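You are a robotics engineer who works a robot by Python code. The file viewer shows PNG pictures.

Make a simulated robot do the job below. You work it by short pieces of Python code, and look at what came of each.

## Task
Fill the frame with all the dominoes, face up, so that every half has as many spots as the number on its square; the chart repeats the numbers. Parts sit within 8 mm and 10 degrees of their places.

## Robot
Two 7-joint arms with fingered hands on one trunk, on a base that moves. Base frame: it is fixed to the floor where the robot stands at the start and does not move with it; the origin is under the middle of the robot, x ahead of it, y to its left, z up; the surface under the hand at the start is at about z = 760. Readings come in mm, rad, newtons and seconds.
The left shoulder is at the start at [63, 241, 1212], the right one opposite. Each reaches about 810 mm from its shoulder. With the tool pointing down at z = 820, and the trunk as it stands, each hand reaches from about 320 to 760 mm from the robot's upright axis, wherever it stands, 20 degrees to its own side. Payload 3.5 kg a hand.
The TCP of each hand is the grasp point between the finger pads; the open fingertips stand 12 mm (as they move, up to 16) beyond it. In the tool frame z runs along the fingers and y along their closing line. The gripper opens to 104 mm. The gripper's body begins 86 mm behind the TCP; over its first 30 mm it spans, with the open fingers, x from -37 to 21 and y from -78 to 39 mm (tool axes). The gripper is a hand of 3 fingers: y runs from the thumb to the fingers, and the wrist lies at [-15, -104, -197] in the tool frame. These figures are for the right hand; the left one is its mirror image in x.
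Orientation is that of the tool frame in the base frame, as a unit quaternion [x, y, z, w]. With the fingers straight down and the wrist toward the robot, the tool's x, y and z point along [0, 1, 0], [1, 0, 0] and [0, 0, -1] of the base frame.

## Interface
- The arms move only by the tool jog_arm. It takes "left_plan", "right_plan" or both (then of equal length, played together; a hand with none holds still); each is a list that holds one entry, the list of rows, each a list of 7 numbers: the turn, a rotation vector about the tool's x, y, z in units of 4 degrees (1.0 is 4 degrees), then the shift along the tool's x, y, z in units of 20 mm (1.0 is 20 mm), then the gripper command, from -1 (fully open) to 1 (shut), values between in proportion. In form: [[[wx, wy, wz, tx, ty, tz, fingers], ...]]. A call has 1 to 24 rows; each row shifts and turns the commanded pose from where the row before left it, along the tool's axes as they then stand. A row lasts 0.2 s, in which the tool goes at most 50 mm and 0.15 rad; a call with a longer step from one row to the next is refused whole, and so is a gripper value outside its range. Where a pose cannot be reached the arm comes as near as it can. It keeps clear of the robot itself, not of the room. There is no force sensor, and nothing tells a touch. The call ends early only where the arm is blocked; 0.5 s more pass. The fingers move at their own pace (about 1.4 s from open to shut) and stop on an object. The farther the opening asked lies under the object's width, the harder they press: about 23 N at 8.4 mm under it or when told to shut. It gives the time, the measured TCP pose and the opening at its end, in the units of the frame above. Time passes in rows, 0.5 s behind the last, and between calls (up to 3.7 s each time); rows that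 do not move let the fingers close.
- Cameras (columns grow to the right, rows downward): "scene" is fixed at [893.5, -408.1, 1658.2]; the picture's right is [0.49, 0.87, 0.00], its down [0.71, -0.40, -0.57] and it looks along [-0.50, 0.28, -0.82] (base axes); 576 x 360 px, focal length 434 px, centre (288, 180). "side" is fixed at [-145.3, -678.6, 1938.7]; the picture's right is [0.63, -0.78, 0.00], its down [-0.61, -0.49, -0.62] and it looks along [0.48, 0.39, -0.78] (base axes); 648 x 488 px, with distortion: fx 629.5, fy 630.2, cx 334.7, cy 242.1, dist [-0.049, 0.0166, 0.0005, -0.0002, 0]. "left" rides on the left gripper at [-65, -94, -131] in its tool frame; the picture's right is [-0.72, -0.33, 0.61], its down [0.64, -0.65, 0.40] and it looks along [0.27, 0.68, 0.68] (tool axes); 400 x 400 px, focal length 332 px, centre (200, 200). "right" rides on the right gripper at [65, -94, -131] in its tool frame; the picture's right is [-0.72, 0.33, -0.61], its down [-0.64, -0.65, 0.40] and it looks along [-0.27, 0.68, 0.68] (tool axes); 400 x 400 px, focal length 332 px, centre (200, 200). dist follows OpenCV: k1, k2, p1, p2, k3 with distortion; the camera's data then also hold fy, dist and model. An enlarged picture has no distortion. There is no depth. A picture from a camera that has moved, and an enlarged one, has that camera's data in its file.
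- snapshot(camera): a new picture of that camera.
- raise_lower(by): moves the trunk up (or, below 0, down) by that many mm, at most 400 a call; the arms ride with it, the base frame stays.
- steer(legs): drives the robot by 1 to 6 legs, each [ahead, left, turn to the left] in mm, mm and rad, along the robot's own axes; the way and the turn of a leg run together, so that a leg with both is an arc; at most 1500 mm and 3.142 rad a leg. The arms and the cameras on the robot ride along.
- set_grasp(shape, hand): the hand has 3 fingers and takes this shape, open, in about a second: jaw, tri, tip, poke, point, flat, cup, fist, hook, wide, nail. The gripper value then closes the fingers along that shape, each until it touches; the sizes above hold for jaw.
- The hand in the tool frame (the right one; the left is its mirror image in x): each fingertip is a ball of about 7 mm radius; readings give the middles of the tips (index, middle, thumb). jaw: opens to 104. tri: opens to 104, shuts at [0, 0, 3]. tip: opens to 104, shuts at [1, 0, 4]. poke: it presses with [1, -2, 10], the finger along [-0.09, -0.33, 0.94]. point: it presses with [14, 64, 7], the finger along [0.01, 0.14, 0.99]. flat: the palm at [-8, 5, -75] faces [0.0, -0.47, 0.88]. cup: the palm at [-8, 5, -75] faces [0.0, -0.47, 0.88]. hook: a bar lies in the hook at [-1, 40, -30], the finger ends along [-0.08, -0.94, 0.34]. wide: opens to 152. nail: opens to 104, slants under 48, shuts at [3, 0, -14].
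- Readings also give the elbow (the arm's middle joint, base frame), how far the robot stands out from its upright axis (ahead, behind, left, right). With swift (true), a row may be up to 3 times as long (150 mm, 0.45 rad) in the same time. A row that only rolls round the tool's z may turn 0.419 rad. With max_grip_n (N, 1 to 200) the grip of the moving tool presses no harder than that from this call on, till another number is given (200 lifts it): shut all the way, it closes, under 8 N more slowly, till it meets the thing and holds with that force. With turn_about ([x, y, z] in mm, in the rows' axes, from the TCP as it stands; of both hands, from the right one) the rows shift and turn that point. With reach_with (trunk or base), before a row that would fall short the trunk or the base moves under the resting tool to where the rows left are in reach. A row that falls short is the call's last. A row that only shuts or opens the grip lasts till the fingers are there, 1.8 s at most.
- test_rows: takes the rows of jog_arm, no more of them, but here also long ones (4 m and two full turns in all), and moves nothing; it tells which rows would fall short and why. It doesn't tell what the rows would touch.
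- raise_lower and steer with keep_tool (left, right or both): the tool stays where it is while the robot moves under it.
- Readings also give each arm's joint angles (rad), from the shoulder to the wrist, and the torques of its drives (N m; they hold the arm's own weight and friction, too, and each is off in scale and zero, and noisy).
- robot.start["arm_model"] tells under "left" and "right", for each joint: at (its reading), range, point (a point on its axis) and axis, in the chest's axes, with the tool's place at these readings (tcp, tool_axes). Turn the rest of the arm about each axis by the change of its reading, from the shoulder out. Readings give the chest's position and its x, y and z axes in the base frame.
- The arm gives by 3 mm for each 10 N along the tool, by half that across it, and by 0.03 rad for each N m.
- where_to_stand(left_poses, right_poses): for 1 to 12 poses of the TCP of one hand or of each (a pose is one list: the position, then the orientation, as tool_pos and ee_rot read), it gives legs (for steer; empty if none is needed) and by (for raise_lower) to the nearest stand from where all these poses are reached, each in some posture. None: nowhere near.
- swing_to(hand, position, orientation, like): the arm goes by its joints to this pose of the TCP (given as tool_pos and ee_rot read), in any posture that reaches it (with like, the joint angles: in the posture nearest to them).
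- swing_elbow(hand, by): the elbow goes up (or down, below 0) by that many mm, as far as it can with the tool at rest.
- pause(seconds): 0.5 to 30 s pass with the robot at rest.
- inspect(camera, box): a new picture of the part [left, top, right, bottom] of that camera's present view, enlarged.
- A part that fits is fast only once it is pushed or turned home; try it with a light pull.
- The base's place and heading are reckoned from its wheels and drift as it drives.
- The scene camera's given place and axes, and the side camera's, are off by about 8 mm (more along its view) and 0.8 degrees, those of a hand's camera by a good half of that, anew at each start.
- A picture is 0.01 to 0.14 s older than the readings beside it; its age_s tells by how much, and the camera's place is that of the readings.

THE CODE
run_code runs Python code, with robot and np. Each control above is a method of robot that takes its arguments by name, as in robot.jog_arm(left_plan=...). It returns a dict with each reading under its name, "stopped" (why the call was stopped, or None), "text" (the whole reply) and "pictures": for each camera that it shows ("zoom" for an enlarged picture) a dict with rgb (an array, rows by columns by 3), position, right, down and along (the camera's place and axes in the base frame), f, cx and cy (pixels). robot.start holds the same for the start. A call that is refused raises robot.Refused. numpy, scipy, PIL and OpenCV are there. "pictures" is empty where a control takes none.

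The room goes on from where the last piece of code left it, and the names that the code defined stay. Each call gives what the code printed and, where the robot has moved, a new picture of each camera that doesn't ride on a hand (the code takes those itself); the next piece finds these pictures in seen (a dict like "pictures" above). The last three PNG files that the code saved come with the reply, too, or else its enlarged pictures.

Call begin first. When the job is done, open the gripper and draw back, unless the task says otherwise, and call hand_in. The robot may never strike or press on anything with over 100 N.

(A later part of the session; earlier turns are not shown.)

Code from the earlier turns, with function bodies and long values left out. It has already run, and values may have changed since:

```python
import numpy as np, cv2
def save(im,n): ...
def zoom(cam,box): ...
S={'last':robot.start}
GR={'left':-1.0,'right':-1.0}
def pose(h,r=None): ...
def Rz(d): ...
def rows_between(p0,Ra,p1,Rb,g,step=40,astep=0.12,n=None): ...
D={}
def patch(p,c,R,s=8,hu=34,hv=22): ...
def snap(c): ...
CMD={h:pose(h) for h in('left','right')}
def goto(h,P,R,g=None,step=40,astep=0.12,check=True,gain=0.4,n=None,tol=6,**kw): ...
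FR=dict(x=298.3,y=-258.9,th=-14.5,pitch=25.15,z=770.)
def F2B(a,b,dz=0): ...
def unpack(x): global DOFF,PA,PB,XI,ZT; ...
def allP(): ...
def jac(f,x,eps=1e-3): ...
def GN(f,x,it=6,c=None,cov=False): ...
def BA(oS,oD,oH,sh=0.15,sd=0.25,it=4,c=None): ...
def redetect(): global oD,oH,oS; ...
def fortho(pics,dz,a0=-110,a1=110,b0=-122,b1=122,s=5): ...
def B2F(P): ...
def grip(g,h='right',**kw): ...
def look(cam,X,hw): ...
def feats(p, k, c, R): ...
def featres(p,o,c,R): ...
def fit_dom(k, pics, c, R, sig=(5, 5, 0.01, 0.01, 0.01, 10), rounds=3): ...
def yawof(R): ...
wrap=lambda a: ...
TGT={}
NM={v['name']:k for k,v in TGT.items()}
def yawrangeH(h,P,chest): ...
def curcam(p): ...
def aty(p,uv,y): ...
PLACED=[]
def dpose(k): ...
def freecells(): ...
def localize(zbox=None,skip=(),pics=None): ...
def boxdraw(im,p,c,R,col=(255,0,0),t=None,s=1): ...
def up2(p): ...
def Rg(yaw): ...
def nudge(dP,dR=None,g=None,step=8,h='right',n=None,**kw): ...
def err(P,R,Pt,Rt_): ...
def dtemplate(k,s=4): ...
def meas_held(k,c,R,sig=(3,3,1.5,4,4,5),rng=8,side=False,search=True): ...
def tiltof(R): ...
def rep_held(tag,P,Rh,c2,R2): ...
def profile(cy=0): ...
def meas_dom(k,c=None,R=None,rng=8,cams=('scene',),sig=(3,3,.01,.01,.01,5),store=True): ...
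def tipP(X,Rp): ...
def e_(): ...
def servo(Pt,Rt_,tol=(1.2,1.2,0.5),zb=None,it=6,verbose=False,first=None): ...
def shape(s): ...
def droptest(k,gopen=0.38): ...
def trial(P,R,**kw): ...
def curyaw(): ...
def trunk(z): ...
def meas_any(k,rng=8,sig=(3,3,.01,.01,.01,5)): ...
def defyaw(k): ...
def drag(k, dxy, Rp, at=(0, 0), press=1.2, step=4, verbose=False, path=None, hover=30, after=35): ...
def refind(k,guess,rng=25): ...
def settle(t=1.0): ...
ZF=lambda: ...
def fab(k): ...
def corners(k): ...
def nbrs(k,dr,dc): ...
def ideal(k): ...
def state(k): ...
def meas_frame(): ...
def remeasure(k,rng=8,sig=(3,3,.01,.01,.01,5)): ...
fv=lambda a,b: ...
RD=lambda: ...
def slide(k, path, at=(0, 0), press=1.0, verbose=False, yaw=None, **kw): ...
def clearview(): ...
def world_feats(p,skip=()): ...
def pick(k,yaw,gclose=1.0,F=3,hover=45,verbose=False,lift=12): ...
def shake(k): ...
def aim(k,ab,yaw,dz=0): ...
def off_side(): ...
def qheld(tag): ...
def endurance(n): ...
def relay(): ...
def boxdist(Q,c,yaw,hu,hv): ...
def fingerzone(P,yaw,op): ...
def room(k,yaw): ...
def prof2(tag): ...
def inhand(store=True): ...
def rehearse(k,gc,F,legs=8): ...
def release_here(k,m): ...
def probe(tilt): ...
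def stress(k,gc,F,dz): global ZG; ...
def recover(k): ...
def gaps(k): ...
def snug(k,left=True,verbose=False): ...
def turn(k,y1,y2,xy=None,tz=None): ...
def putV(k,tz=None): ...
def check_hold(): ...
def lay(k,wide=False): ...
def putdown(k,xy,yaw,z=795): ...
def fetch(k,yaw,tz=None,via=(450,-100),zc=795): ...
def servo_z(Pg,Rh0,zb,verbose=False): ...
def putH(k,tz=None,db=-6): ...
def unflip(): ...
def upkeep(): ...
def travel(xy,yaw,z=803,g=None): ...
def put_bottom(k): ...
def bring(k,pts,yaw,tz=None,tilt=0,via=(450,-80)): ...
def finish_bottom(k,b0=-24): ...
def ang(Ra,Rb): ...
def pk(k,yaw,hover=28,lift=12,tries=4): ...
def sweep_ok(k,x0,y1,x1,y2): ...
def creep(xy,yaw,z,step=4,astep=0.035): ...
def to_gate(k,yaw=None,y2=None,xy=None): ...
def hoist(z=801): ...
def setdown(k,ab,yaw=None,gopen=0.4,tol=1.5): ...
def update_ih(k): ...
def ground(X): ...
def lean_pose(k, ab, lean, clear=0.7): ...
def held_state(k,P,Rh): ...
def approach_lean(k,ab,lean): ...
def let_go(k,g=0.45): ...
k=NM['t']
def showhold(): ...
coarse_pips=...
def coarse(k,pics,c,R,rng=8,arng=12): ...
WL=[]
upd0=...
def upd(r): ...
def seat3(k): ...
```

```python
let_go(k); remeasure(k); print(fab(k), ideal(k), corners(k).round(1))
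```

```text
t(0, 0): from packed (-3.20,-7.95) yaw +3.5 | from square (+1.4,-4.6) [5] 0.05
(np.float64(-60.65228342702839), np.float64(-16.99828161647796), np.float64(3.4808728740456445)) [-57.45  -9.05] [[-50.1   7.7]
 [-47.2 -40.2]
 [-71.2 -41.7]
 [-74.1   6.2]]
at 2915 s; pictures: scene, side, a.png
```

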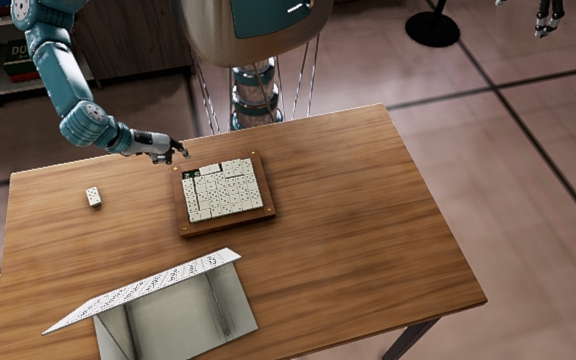

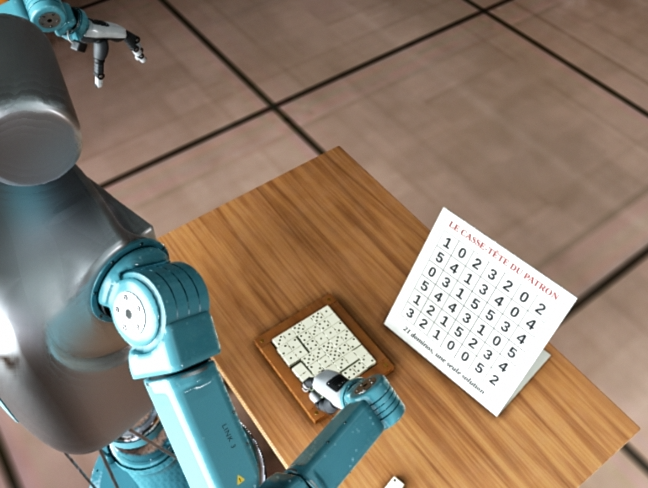

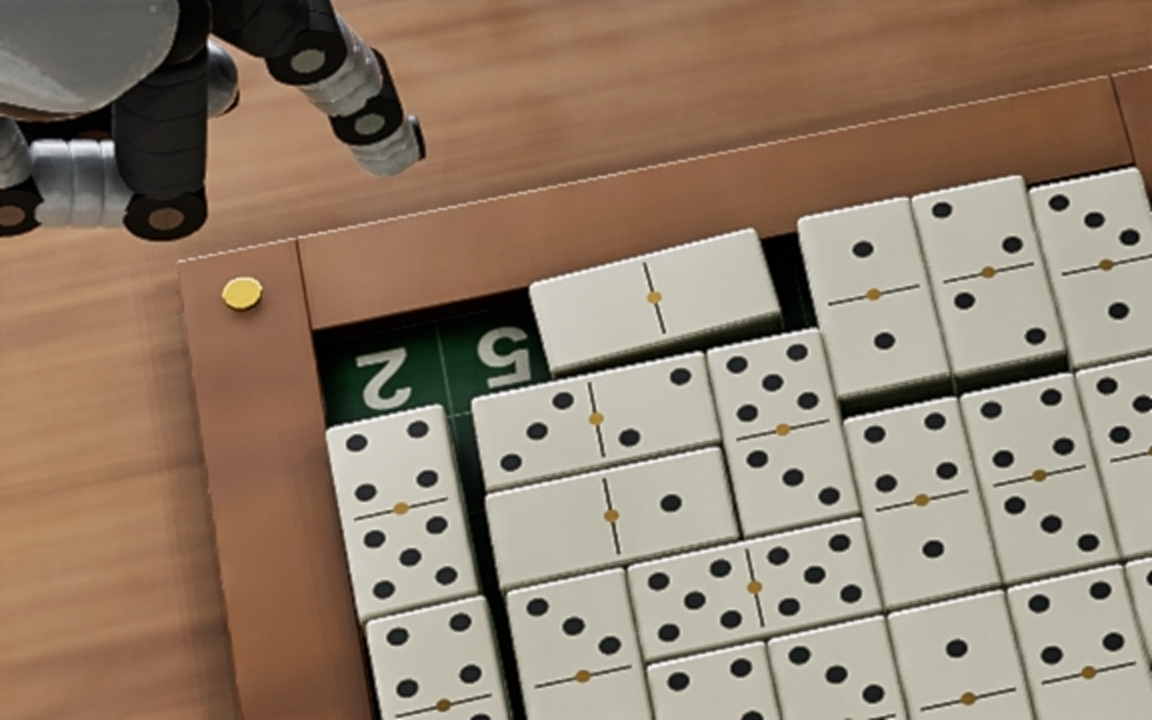

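```python
slide(k,[(-2,9),(-2,4.5)])
D[k][:2]=F2B(-62,-9.3)[:2]; clearview(); remeasure(k); print(corners(k).round(1))
ku=NM['u']; meas_any(ku); print(D[ku], defyaw(ku), room(ku,defyaw(ku)), S['inf']['n'])
save(up2(look('scene',F2B(-50,-35,10),60)),'a.png')
```

```text
t(0, 0): from packed (-4.84,-0.10) yaw -0.0 | from square (-0.2,+3.3) [5] 0.01
[[-50.3  14.8]
 [-50.3 -33.2]
 [-74.3 -33.2]
 [-74.3  14.8]]
[ 189.83967885 -531.87228511  178.13386353] 88.13386352877967 (np.float64(144.5), 'frame') [12]
at 2926 s; pictures: scene, side, a.png
```

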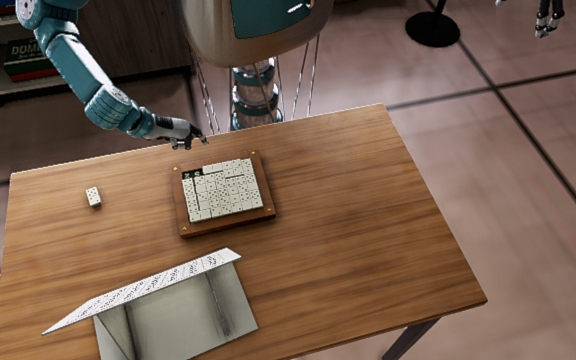

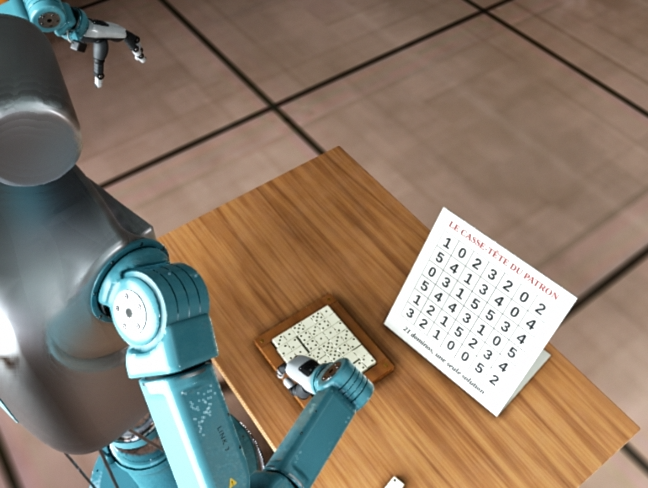

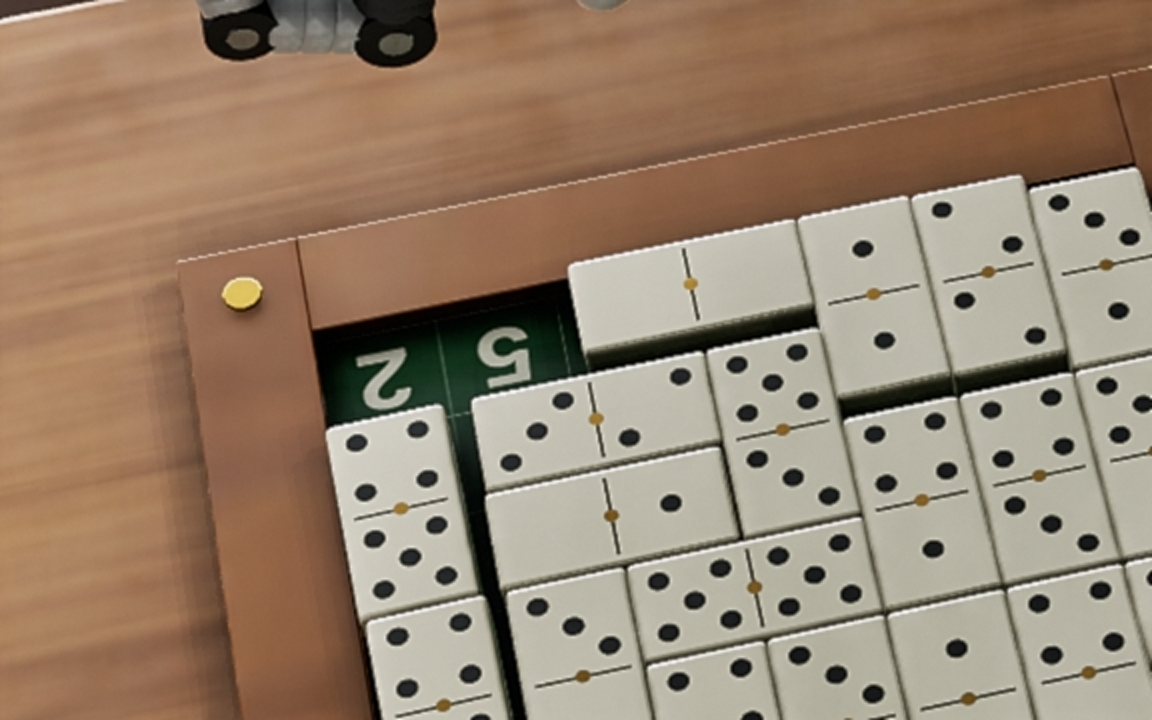

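```python
k=NM['u']; shape('jaw'); travel((240,-420),80,z=815,g=0.25); travel(D[k][:2],defyaw(k),g=0.25)
print(S['last']['right_joint angles'])
pk(k,defyaw(k),lift=5); print(S['loc']); showhold()
```

```text
[-0.4, 0.951, 0.307, 1.201, 1.677, -1.518, -2.185]
pick (2, 5) dz=0.3+-0.16 seat [-1.5 -0.6  3.7] -> [-1.  -0.7  3.5] turn [ 0.8 -1.   0.5] n=[9] w=23.1 OK
{'n': [0, 0], 'med': 99, 'sg': array([0.7, 0.7, 0.7]), 'd': array([0., 0., 0., 0., 0., 0.])}
at 2944 s; pictures: scene, side, b.png
```

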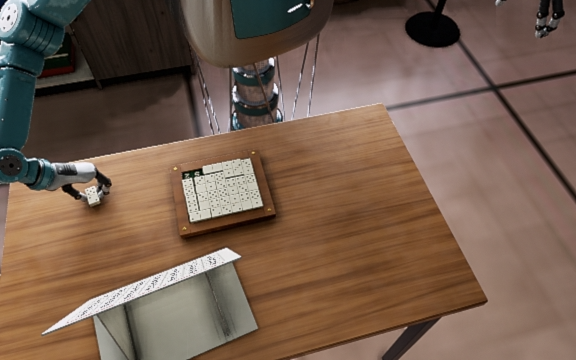

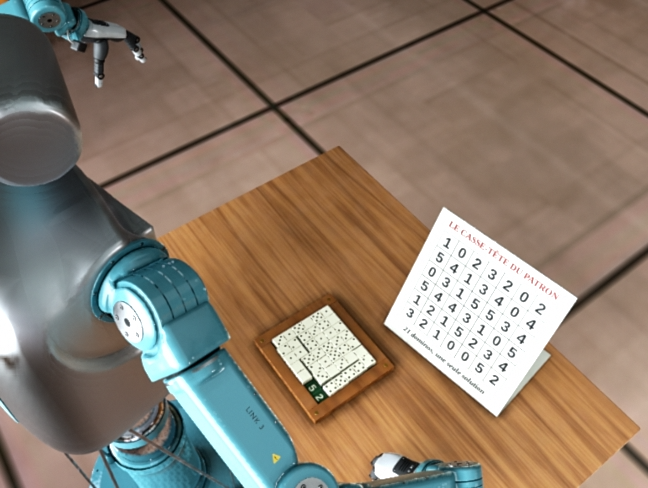

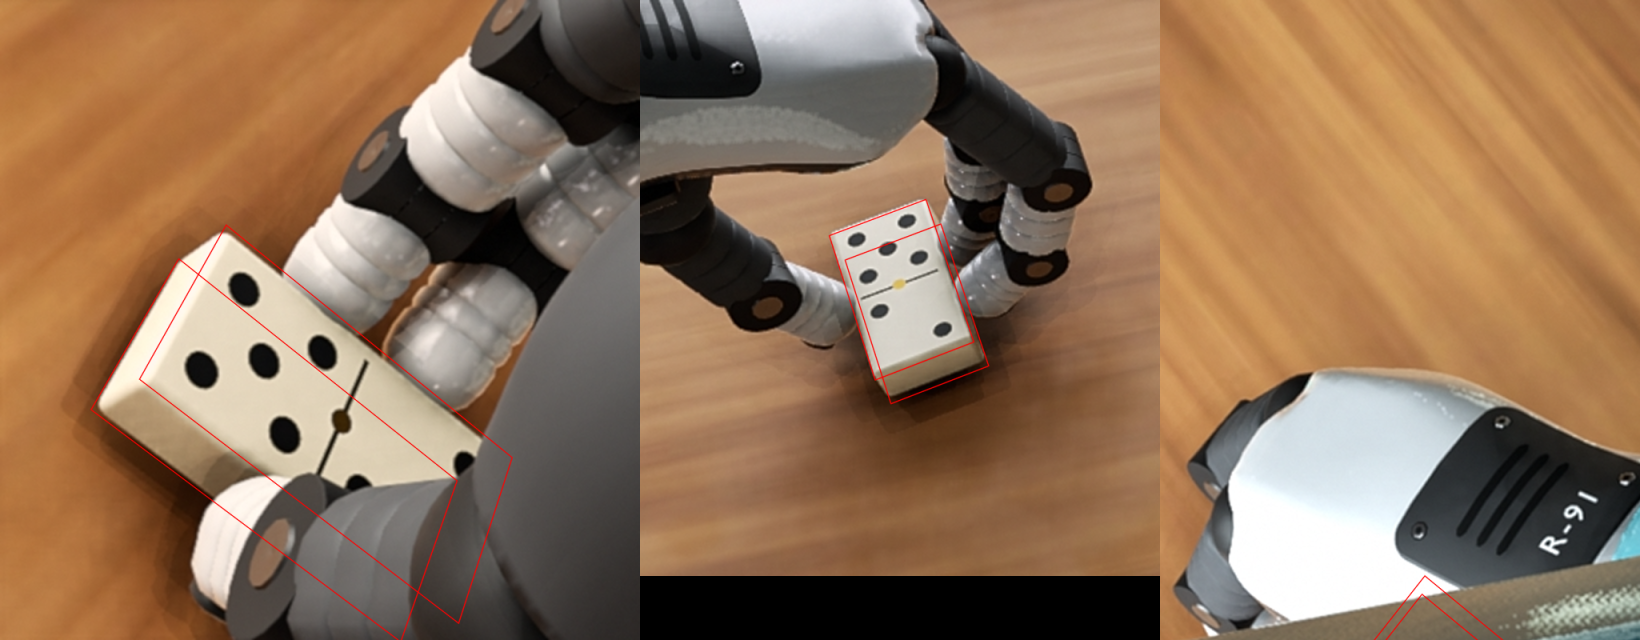

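```python
x1=F2B(-35,-185)[:2]; sweep_ok(k,D[k][:2],defyaw(k),x1,50)
creep(x1,50,778.5,step=5); settle(.5); update_ih(k); print(S['loc'])
x2=F2B(-48,-158)[:2]; sweep_ok(k,x1,50,x2,FR['th']); creep(x2,FR['th'],778.5,step=5); settle(.5)
ok,c,R=inhand(); print(ok,c, S['last']['right_joint angles'], S['last']['right_fingertips'])
Pt,Rh0,need=lean_pose(k,np.array([-59.4,-60.7]),-7)
p0,Ra=CMD['right']; mid=np.array([p0[0],p0[1],802]); mid2=np.array([Pt[0],Pt[1],802])
rows=rows_between(p0,Ra,mid,Ra,GR['right'],40,.12,None)+rows_between(mid,Ra,mid2,Rg(FR['th']),GR['right'],20,.12,None)+rows_between(mid2,Rg(FR['th']),Pt,Rh0,GR['right'],10,.05,None)
print(Pt.round(1),need,held_state(k,Pt,Rh0).round(1),robot.test_rows(right_plan=[rows])['text'][:100]); showhold()
```

```text
seat two [-1.17 -0.7   3.87] moved [-0.3  0.2  0.5] tilt [-0.3  0.8] [9, 11] 1.29
{'n': [35, 0], 'med': 0.58, 'sg': array([0.11, 0.1 , 0.14]), 'd': array([-1.1,  0.5,  0.1, -1.8, -1.9, -2.8])}
True [-0.85765278 -0.94230509  3.37218811] [-0.632, 0.169, 0.4, 2.042, 0.398, -0.78, -0.023] [[5.8, 17.1, 3.0], [-10.4, 17.8, 3.1], [0.3, -19.0, 3.2]]
[ 252.1 -300.2  794.1] [8.9 8.3 9.1 8.6 8.4 8.9 5.7 1.9] [[-71.3 -36.7   7.7]
 [-47.5 -36.7  10.6]
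 [-47.5 -84.7  10.6]
 [-71.3 -84.7   7.7]] every row is in reach
right fingertips at the last pose, as now bent (base frame): [[271.0, -298.0,
at 2959 s; pictures: scene, side, b.png
```

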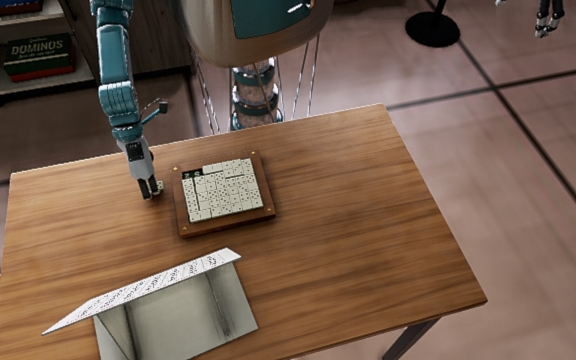

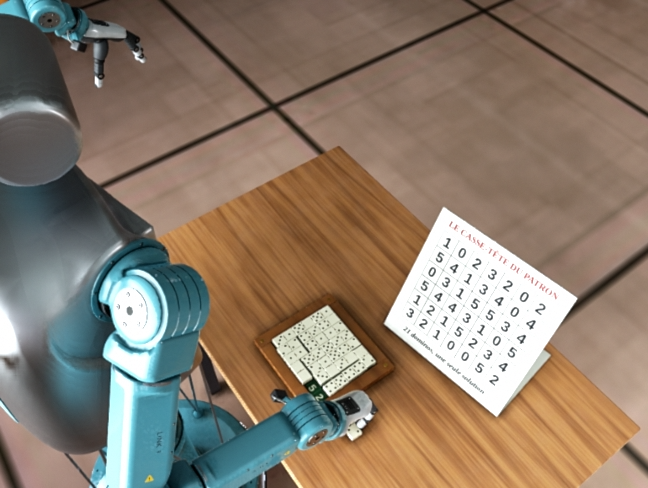

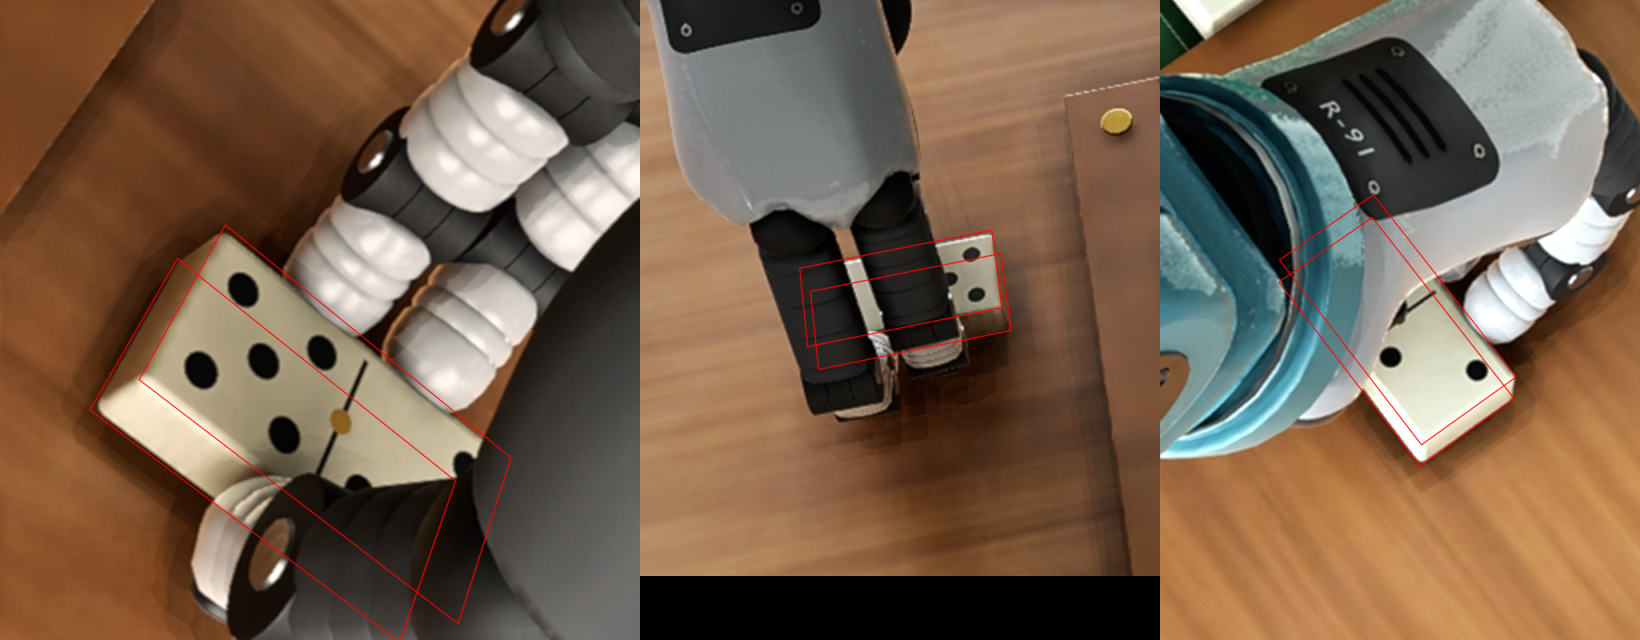

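```python
approach_lean(k,np.array([-59.5,-60.5]),-7); showhold()
```

```text
need [8.9 8.3 9.1 8.6 8.4 8.9 5.7 1.9] tcp [ 252.1 -300.   794.1]
   seat one [-0.8  -1.06  3.24] moved [-0. -0. -0.] tilt [ 0.1 -6.7] [9, 1] 0.28
   err [ 0.59 -0.19 -0.59] [-0.  -0.2 -0. ] underside centre [-58.87 -60.69   8.64] [32] [0.06 0.03 0.07]
   err [ 0.62 -0.24  0.28] [ 0.  -0.2  0. ] underside centre [-58.84 -60.72   9.53] [22] [0.07 0.03 0.1 ]
   err [-0.49  0.01  0.4 ] [-0.  -0.1 -0. ] underside centre [-59.97 -60.49   9.64] [29] [0.06 0.03 0.08]
[[-71.9 -36.5   8.2]
 [-48.  -36.5  11.1]
 [-48.1 -84.5  11.1]
 [-71.9 -84.5   8.2]]
at 2975 s; pictures: scene, side, c.png, b.png
```

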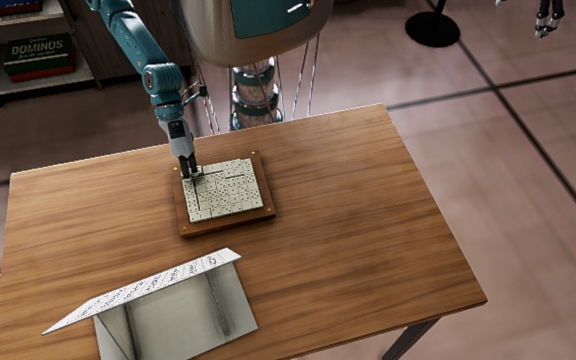

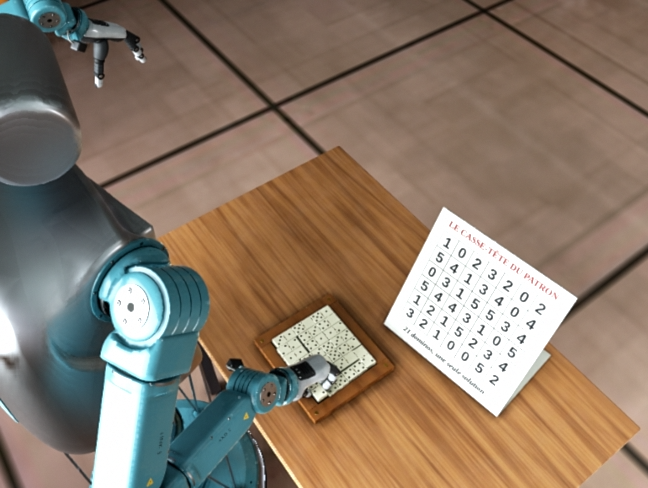

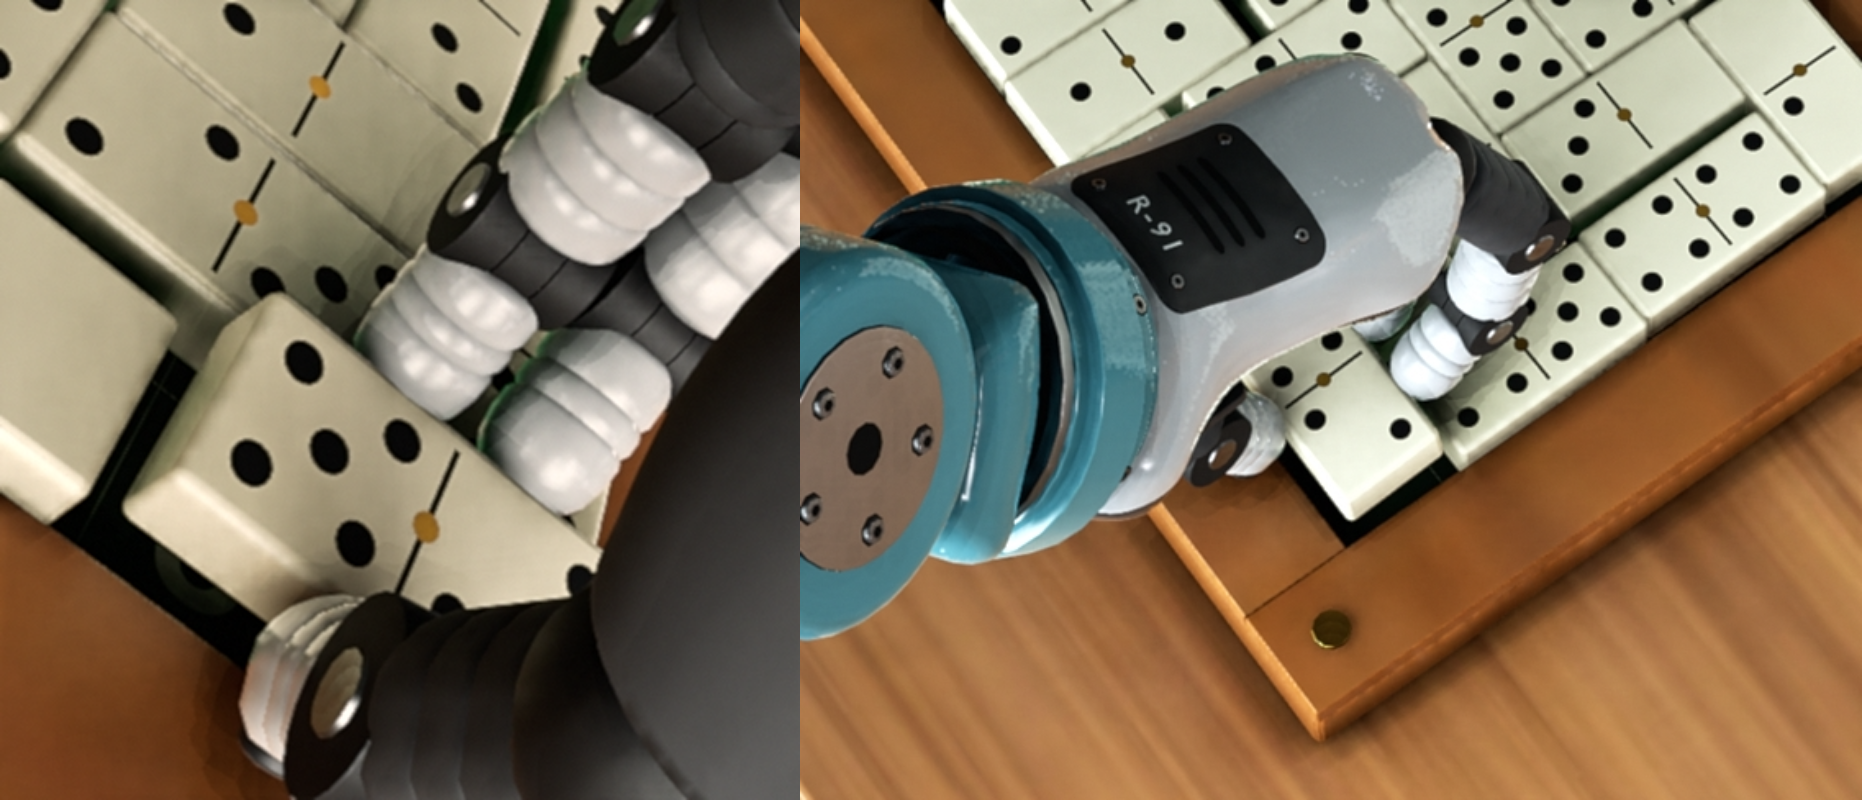

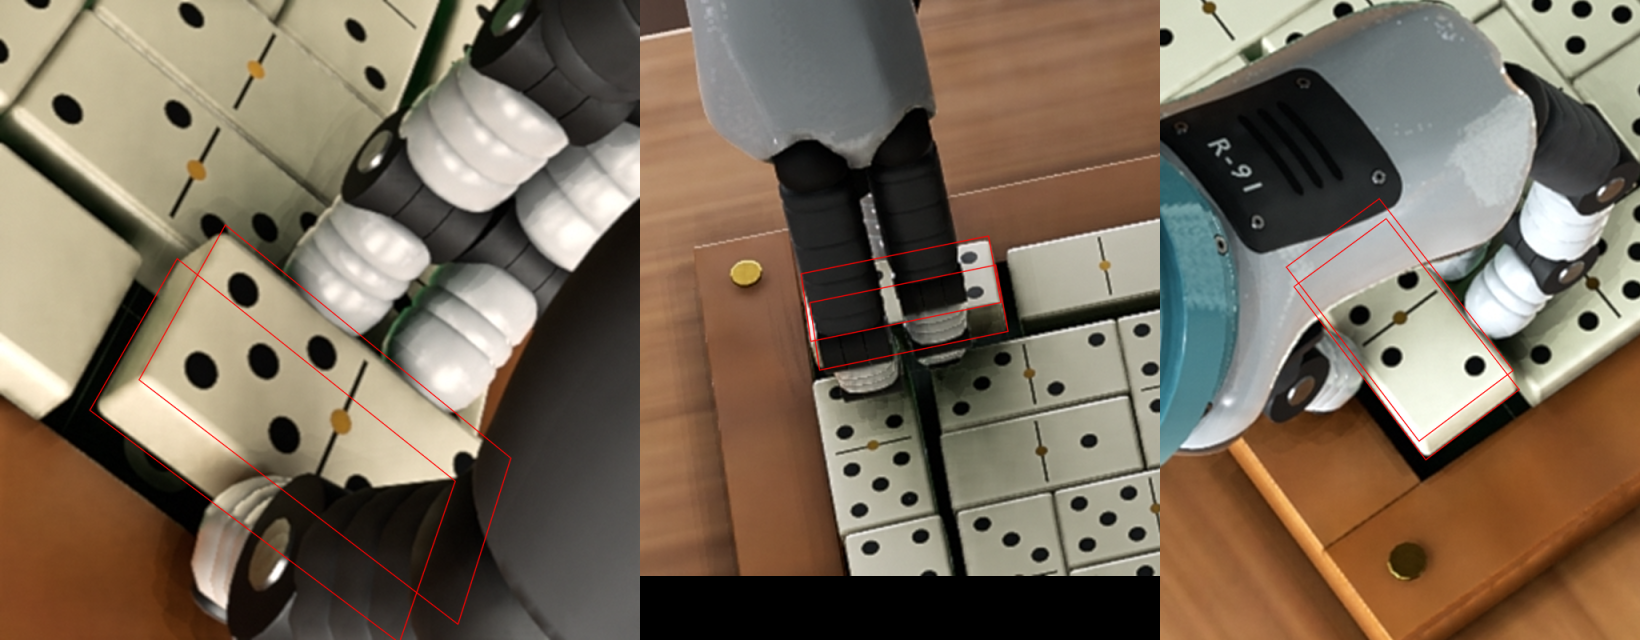

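```python
nudge(np.r_[fv(0.5,0),-0.4],step=2); settle(.8); P,Rh=localize(); ok,_,_=inhand(); C=held_state(k,P,Rh); print(ok,C.round(1)); S['rel']=(P,Rh)
cb=C.mean(0)
assert ok and -60.3<cb[0]<-58.4 and -61.3<cb[1]<-59.3
let_go(k); remeasure(k); print(fab(k), corners(k).round(1))
```

```text
True [[-71.8 -36.5   8.2]
 [-48.  -36.5  11.2]
 [-48.  -84.5  11.2]
 [-71.8 -84.5   8.2]]
   u(2, 5): from packed (-4.72,-3.95) yaw +0.1 | from square (-0.1,+1.1) [12] 0.16
(np.float64(-62.172440255179765), np.float64(-60.99925754228472), np.float64(0.085600028708825)) [[-50.2 -37. ]
 [-50.1 -85. ]
 [-74.1 -85. ]
 [-74.2 -37. ]]
at 2988 s; pictures: scene, side, a.png
```

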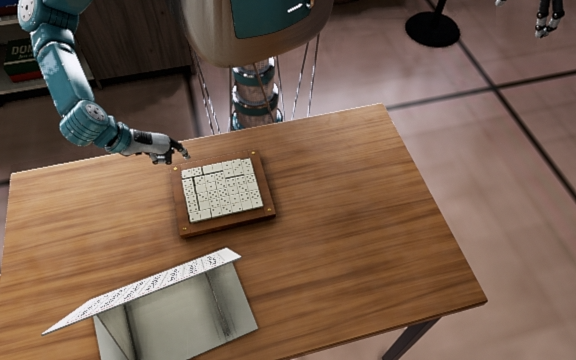

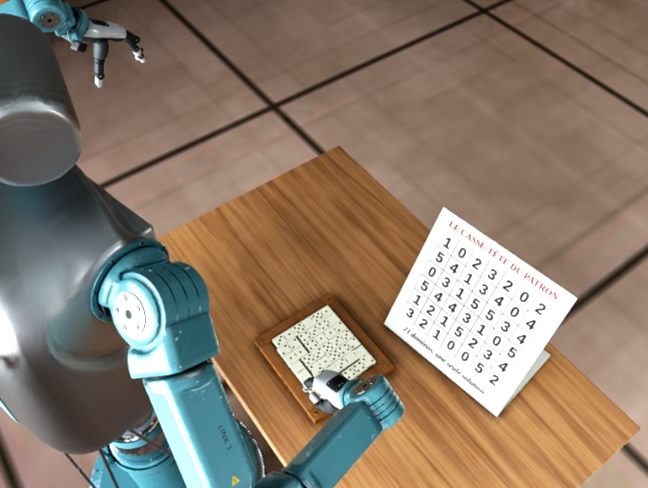

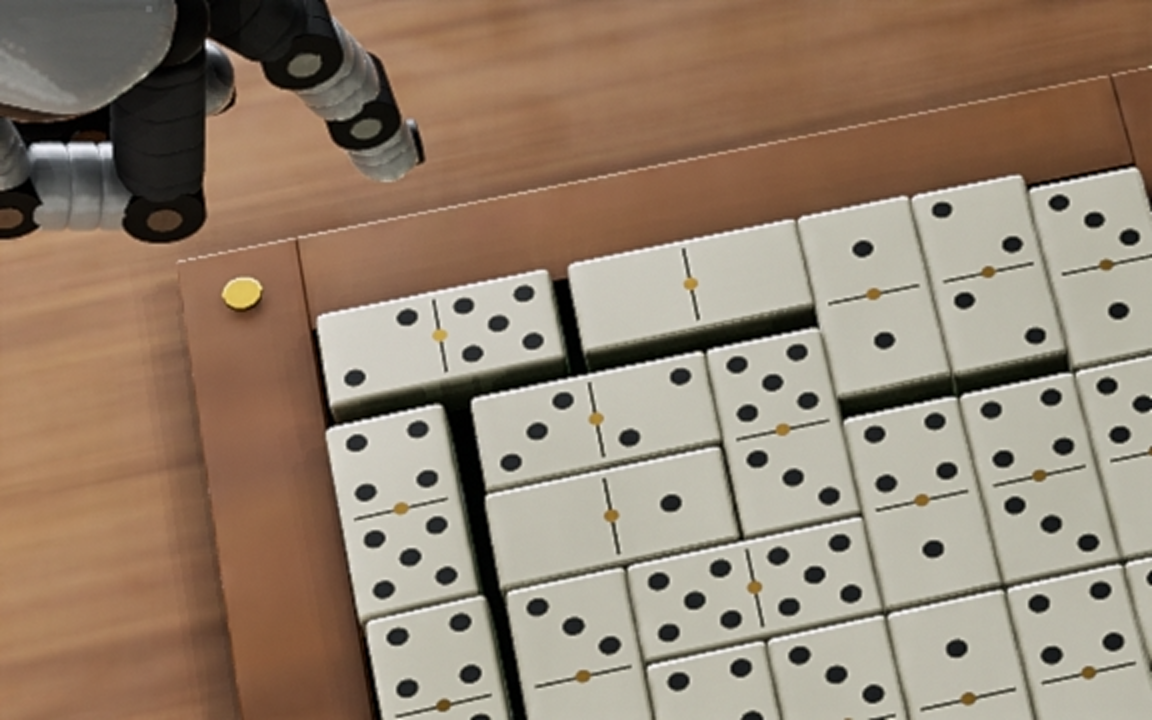

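```python
P=CMD['right'][0]; goto('right',[P[0],P[1],860],CMD['right'][1],step=15); shape('jaw')
goto('right',[260,-560,930],Rg(40),g=-1,step=25); settle(1)
fr0=dict(FR)
for j in sorted(PLACED,key=lambda j:TGT[j]['name']):
    c,R=meas_dom(j,cams=('scene','side'),rng=3,sig=(3,3,2,.01 if j==(0,0) else 4,.01 if j==(0,0) else 4,5),store=False)
    q=B2F(c); d=q[:2]-TGT[j]['ab']; yw=wrap(yawof(R)-FR['th']-TGT[j]['yaw']); yw=wrap(2*yw)/2 if j[0]==j[1] else yw
    print(TGT[j]['name'],j,'off',d.round(1),round(np.linalg.norm(d),1),'yaw',round(yw,1),'top',round(q[2],1),'tilt',tiltof(R),S['inf']['n'],S['inf']['rms'])
save(fortho([look('scene',F2B(0,0),120)],11),'a.png')
p=snap('side'); save(up2(zoom('side',[380,200,590,420])),'b.png')
```

```text
a (1, 5) off [1.  0.5] 1.1 yaw 0.0 top 11.1 tilt [ 0. -0.] [11, 11] 0.19
b (0, 4) off [1.  1.3] 1.6 yaw -0.0 top 11.1 tilt [ 0.2 -0. ] [9, 9] 0.22
c (1, 2) off [1. 2.] 2.3 yaw -0.0 top 11.1 tilt [ 0.1 -0. ] [8, 8] 0.24
d (3, 3) off [1.  2.8] 3.0 yaw -0.0 top 11.1 tilt [ 0.  -0.1] [11, 11] 0.22
e (2, 4) off [0.9 3.6] 3.7 yaw 0.0 top 11.0 tilt [ 0. -0.] [11, 11] 0.26
f (0, 2) off [0.5 3.2] 3.2 yaw 0.0 top 11.0 tilt [ 0.2 -0.3] [7, 7] 0.17
g (0, 3) off [1.7 4.3] 4.7 yaw 0.0 top 11.0 tilt [ 0.2 -0.1] [8, 8] 0.21
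h (4, 4) off [1.6 1.8] 2.4 yaw 1.0 top 11.1 tilt [-0. -0.] [13, 13] 0.23
i (0, 5) off [2.6 0.5] 2.6 yaw 0.0 top 11.1 tilt [0.1 0. ] [10, 10] 0.2
j (3, 4) off [2.5 1.3] 2.8 yaw -0.0 top 11.1 tilt [0. 0.] [12, 12] 0.22
k (1, 4) off [2.5 2.1] 3.2 yaw 0.0 top 11.1 tilt [ 0.1 -0.1] [10, 10] 0.28
l (5, 5) off [2.1 3.2] 3.9 yaw -0.0 top 11.0 tilt [-0.1  0. ] [15, 15] 0.21
m (3, 5) off [3.3 2.8] 4.4 yaw -0.0 top 11.0 tilt [0. 0.] [13, 13] 0.25
n (0, 1) off [2.9 3.3] 4.4 yaw 0.0 top 11.2 tilt [-0.2 -0. ] [6, 6] 0.22
o (4, 5) off [3.1 0.1] 3.1 yaw 1.0 top 11.0 tilt [0. 0.] [14, 14] 0.36
p (1, 3) off [4.1 0.5] 4.1 yaw 0.0 top 11.0 tilt [ 0. -0.] [9, 9] 0.22
q (2, 2) off [-0.2  1.3] 1.3 yaw -0.0 top 11.0 tilt [0. 0.] [9, 9] 0.46
r (1, 1) off [-0.6  2.1] 2.2 yaw -0.0 top 11.0 tilt [ 0. -0.] [7, 7] 0.36
s (2, 3) off [3.6 4. ] 5.4 yaw -0.0 top 11.0 tilt [-0.1  0. ] [10, 10] 0.22
t (0, 0) off [-0.2  3.3] 3.3 yaw 0.0 top 11.0 tilt [-0.  0.] [5, 5] 0.1
u (2, 5) off [-0.1  1.1] 1.1 yaw 0.1 top 11.1 tilt [0. 0.] [12, 12] 0.19
at 3018 s; pictures: scene, side, a.png, b.png
```

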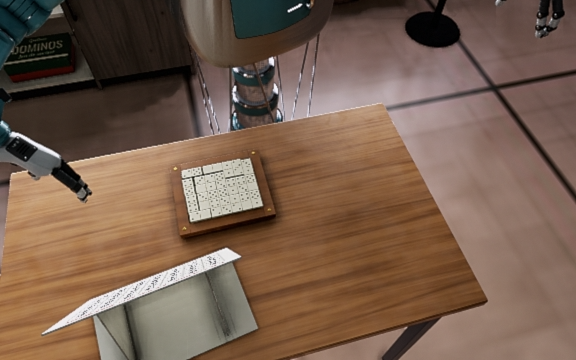

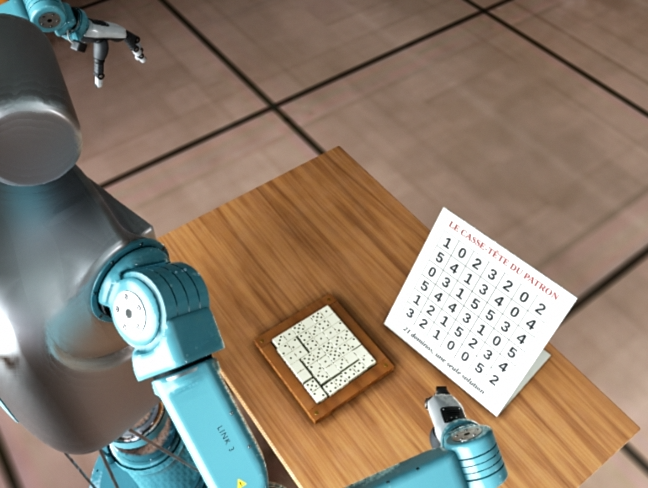

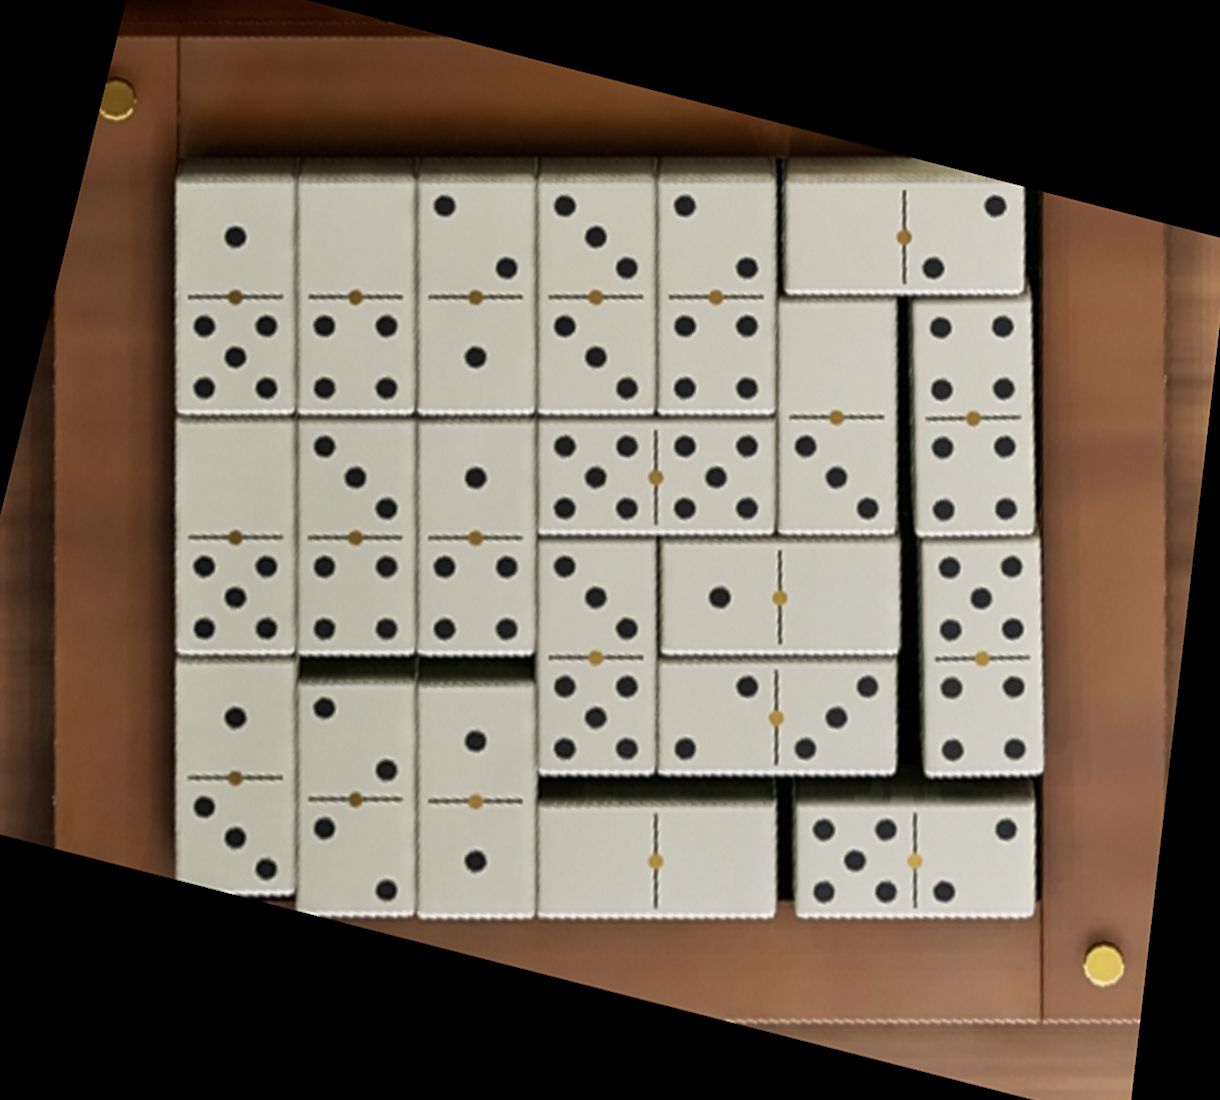

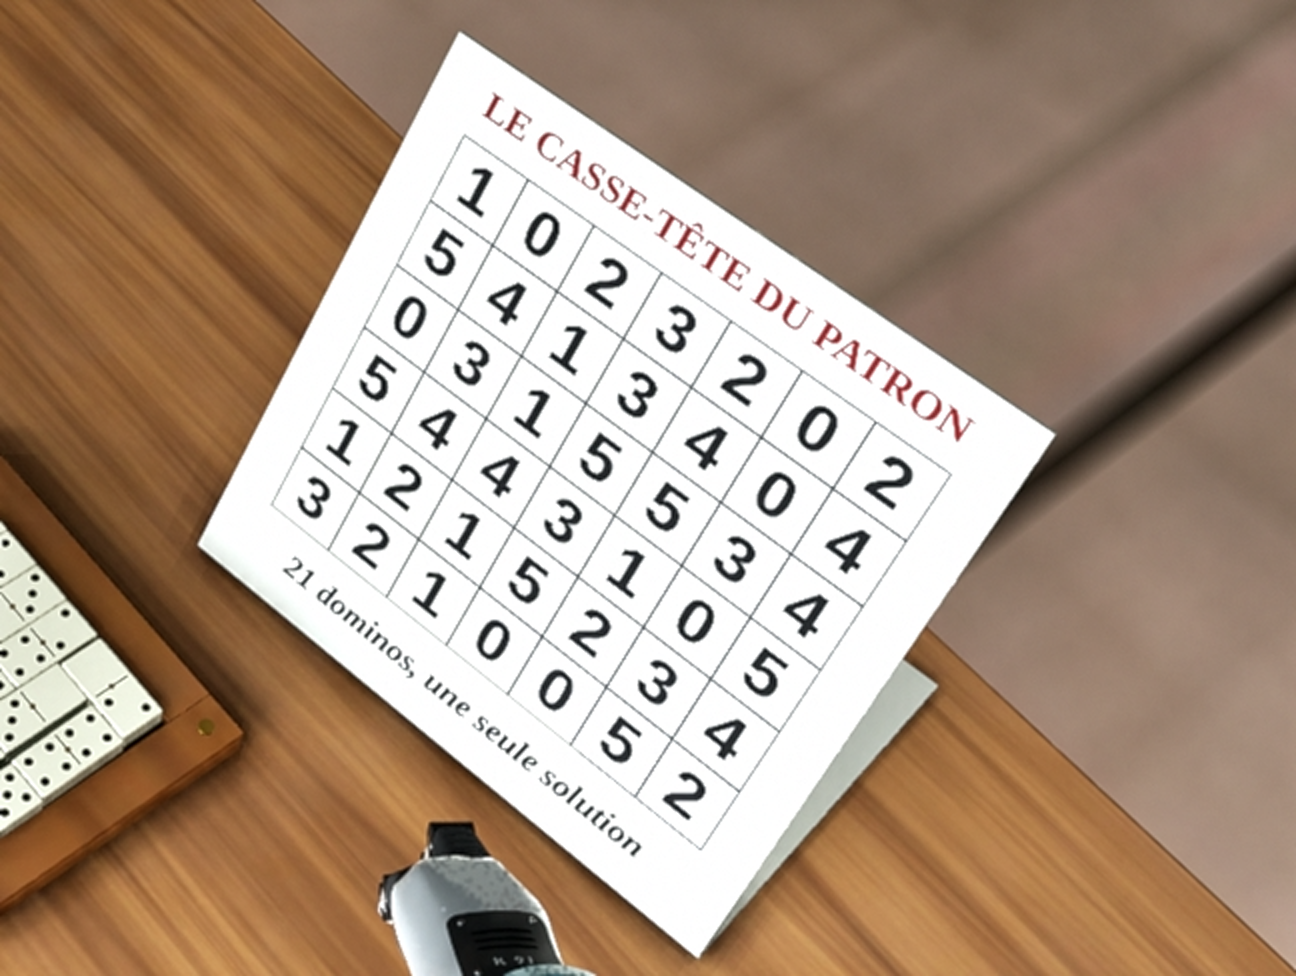

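Request:
hand_in()

```text
Handed in.
```

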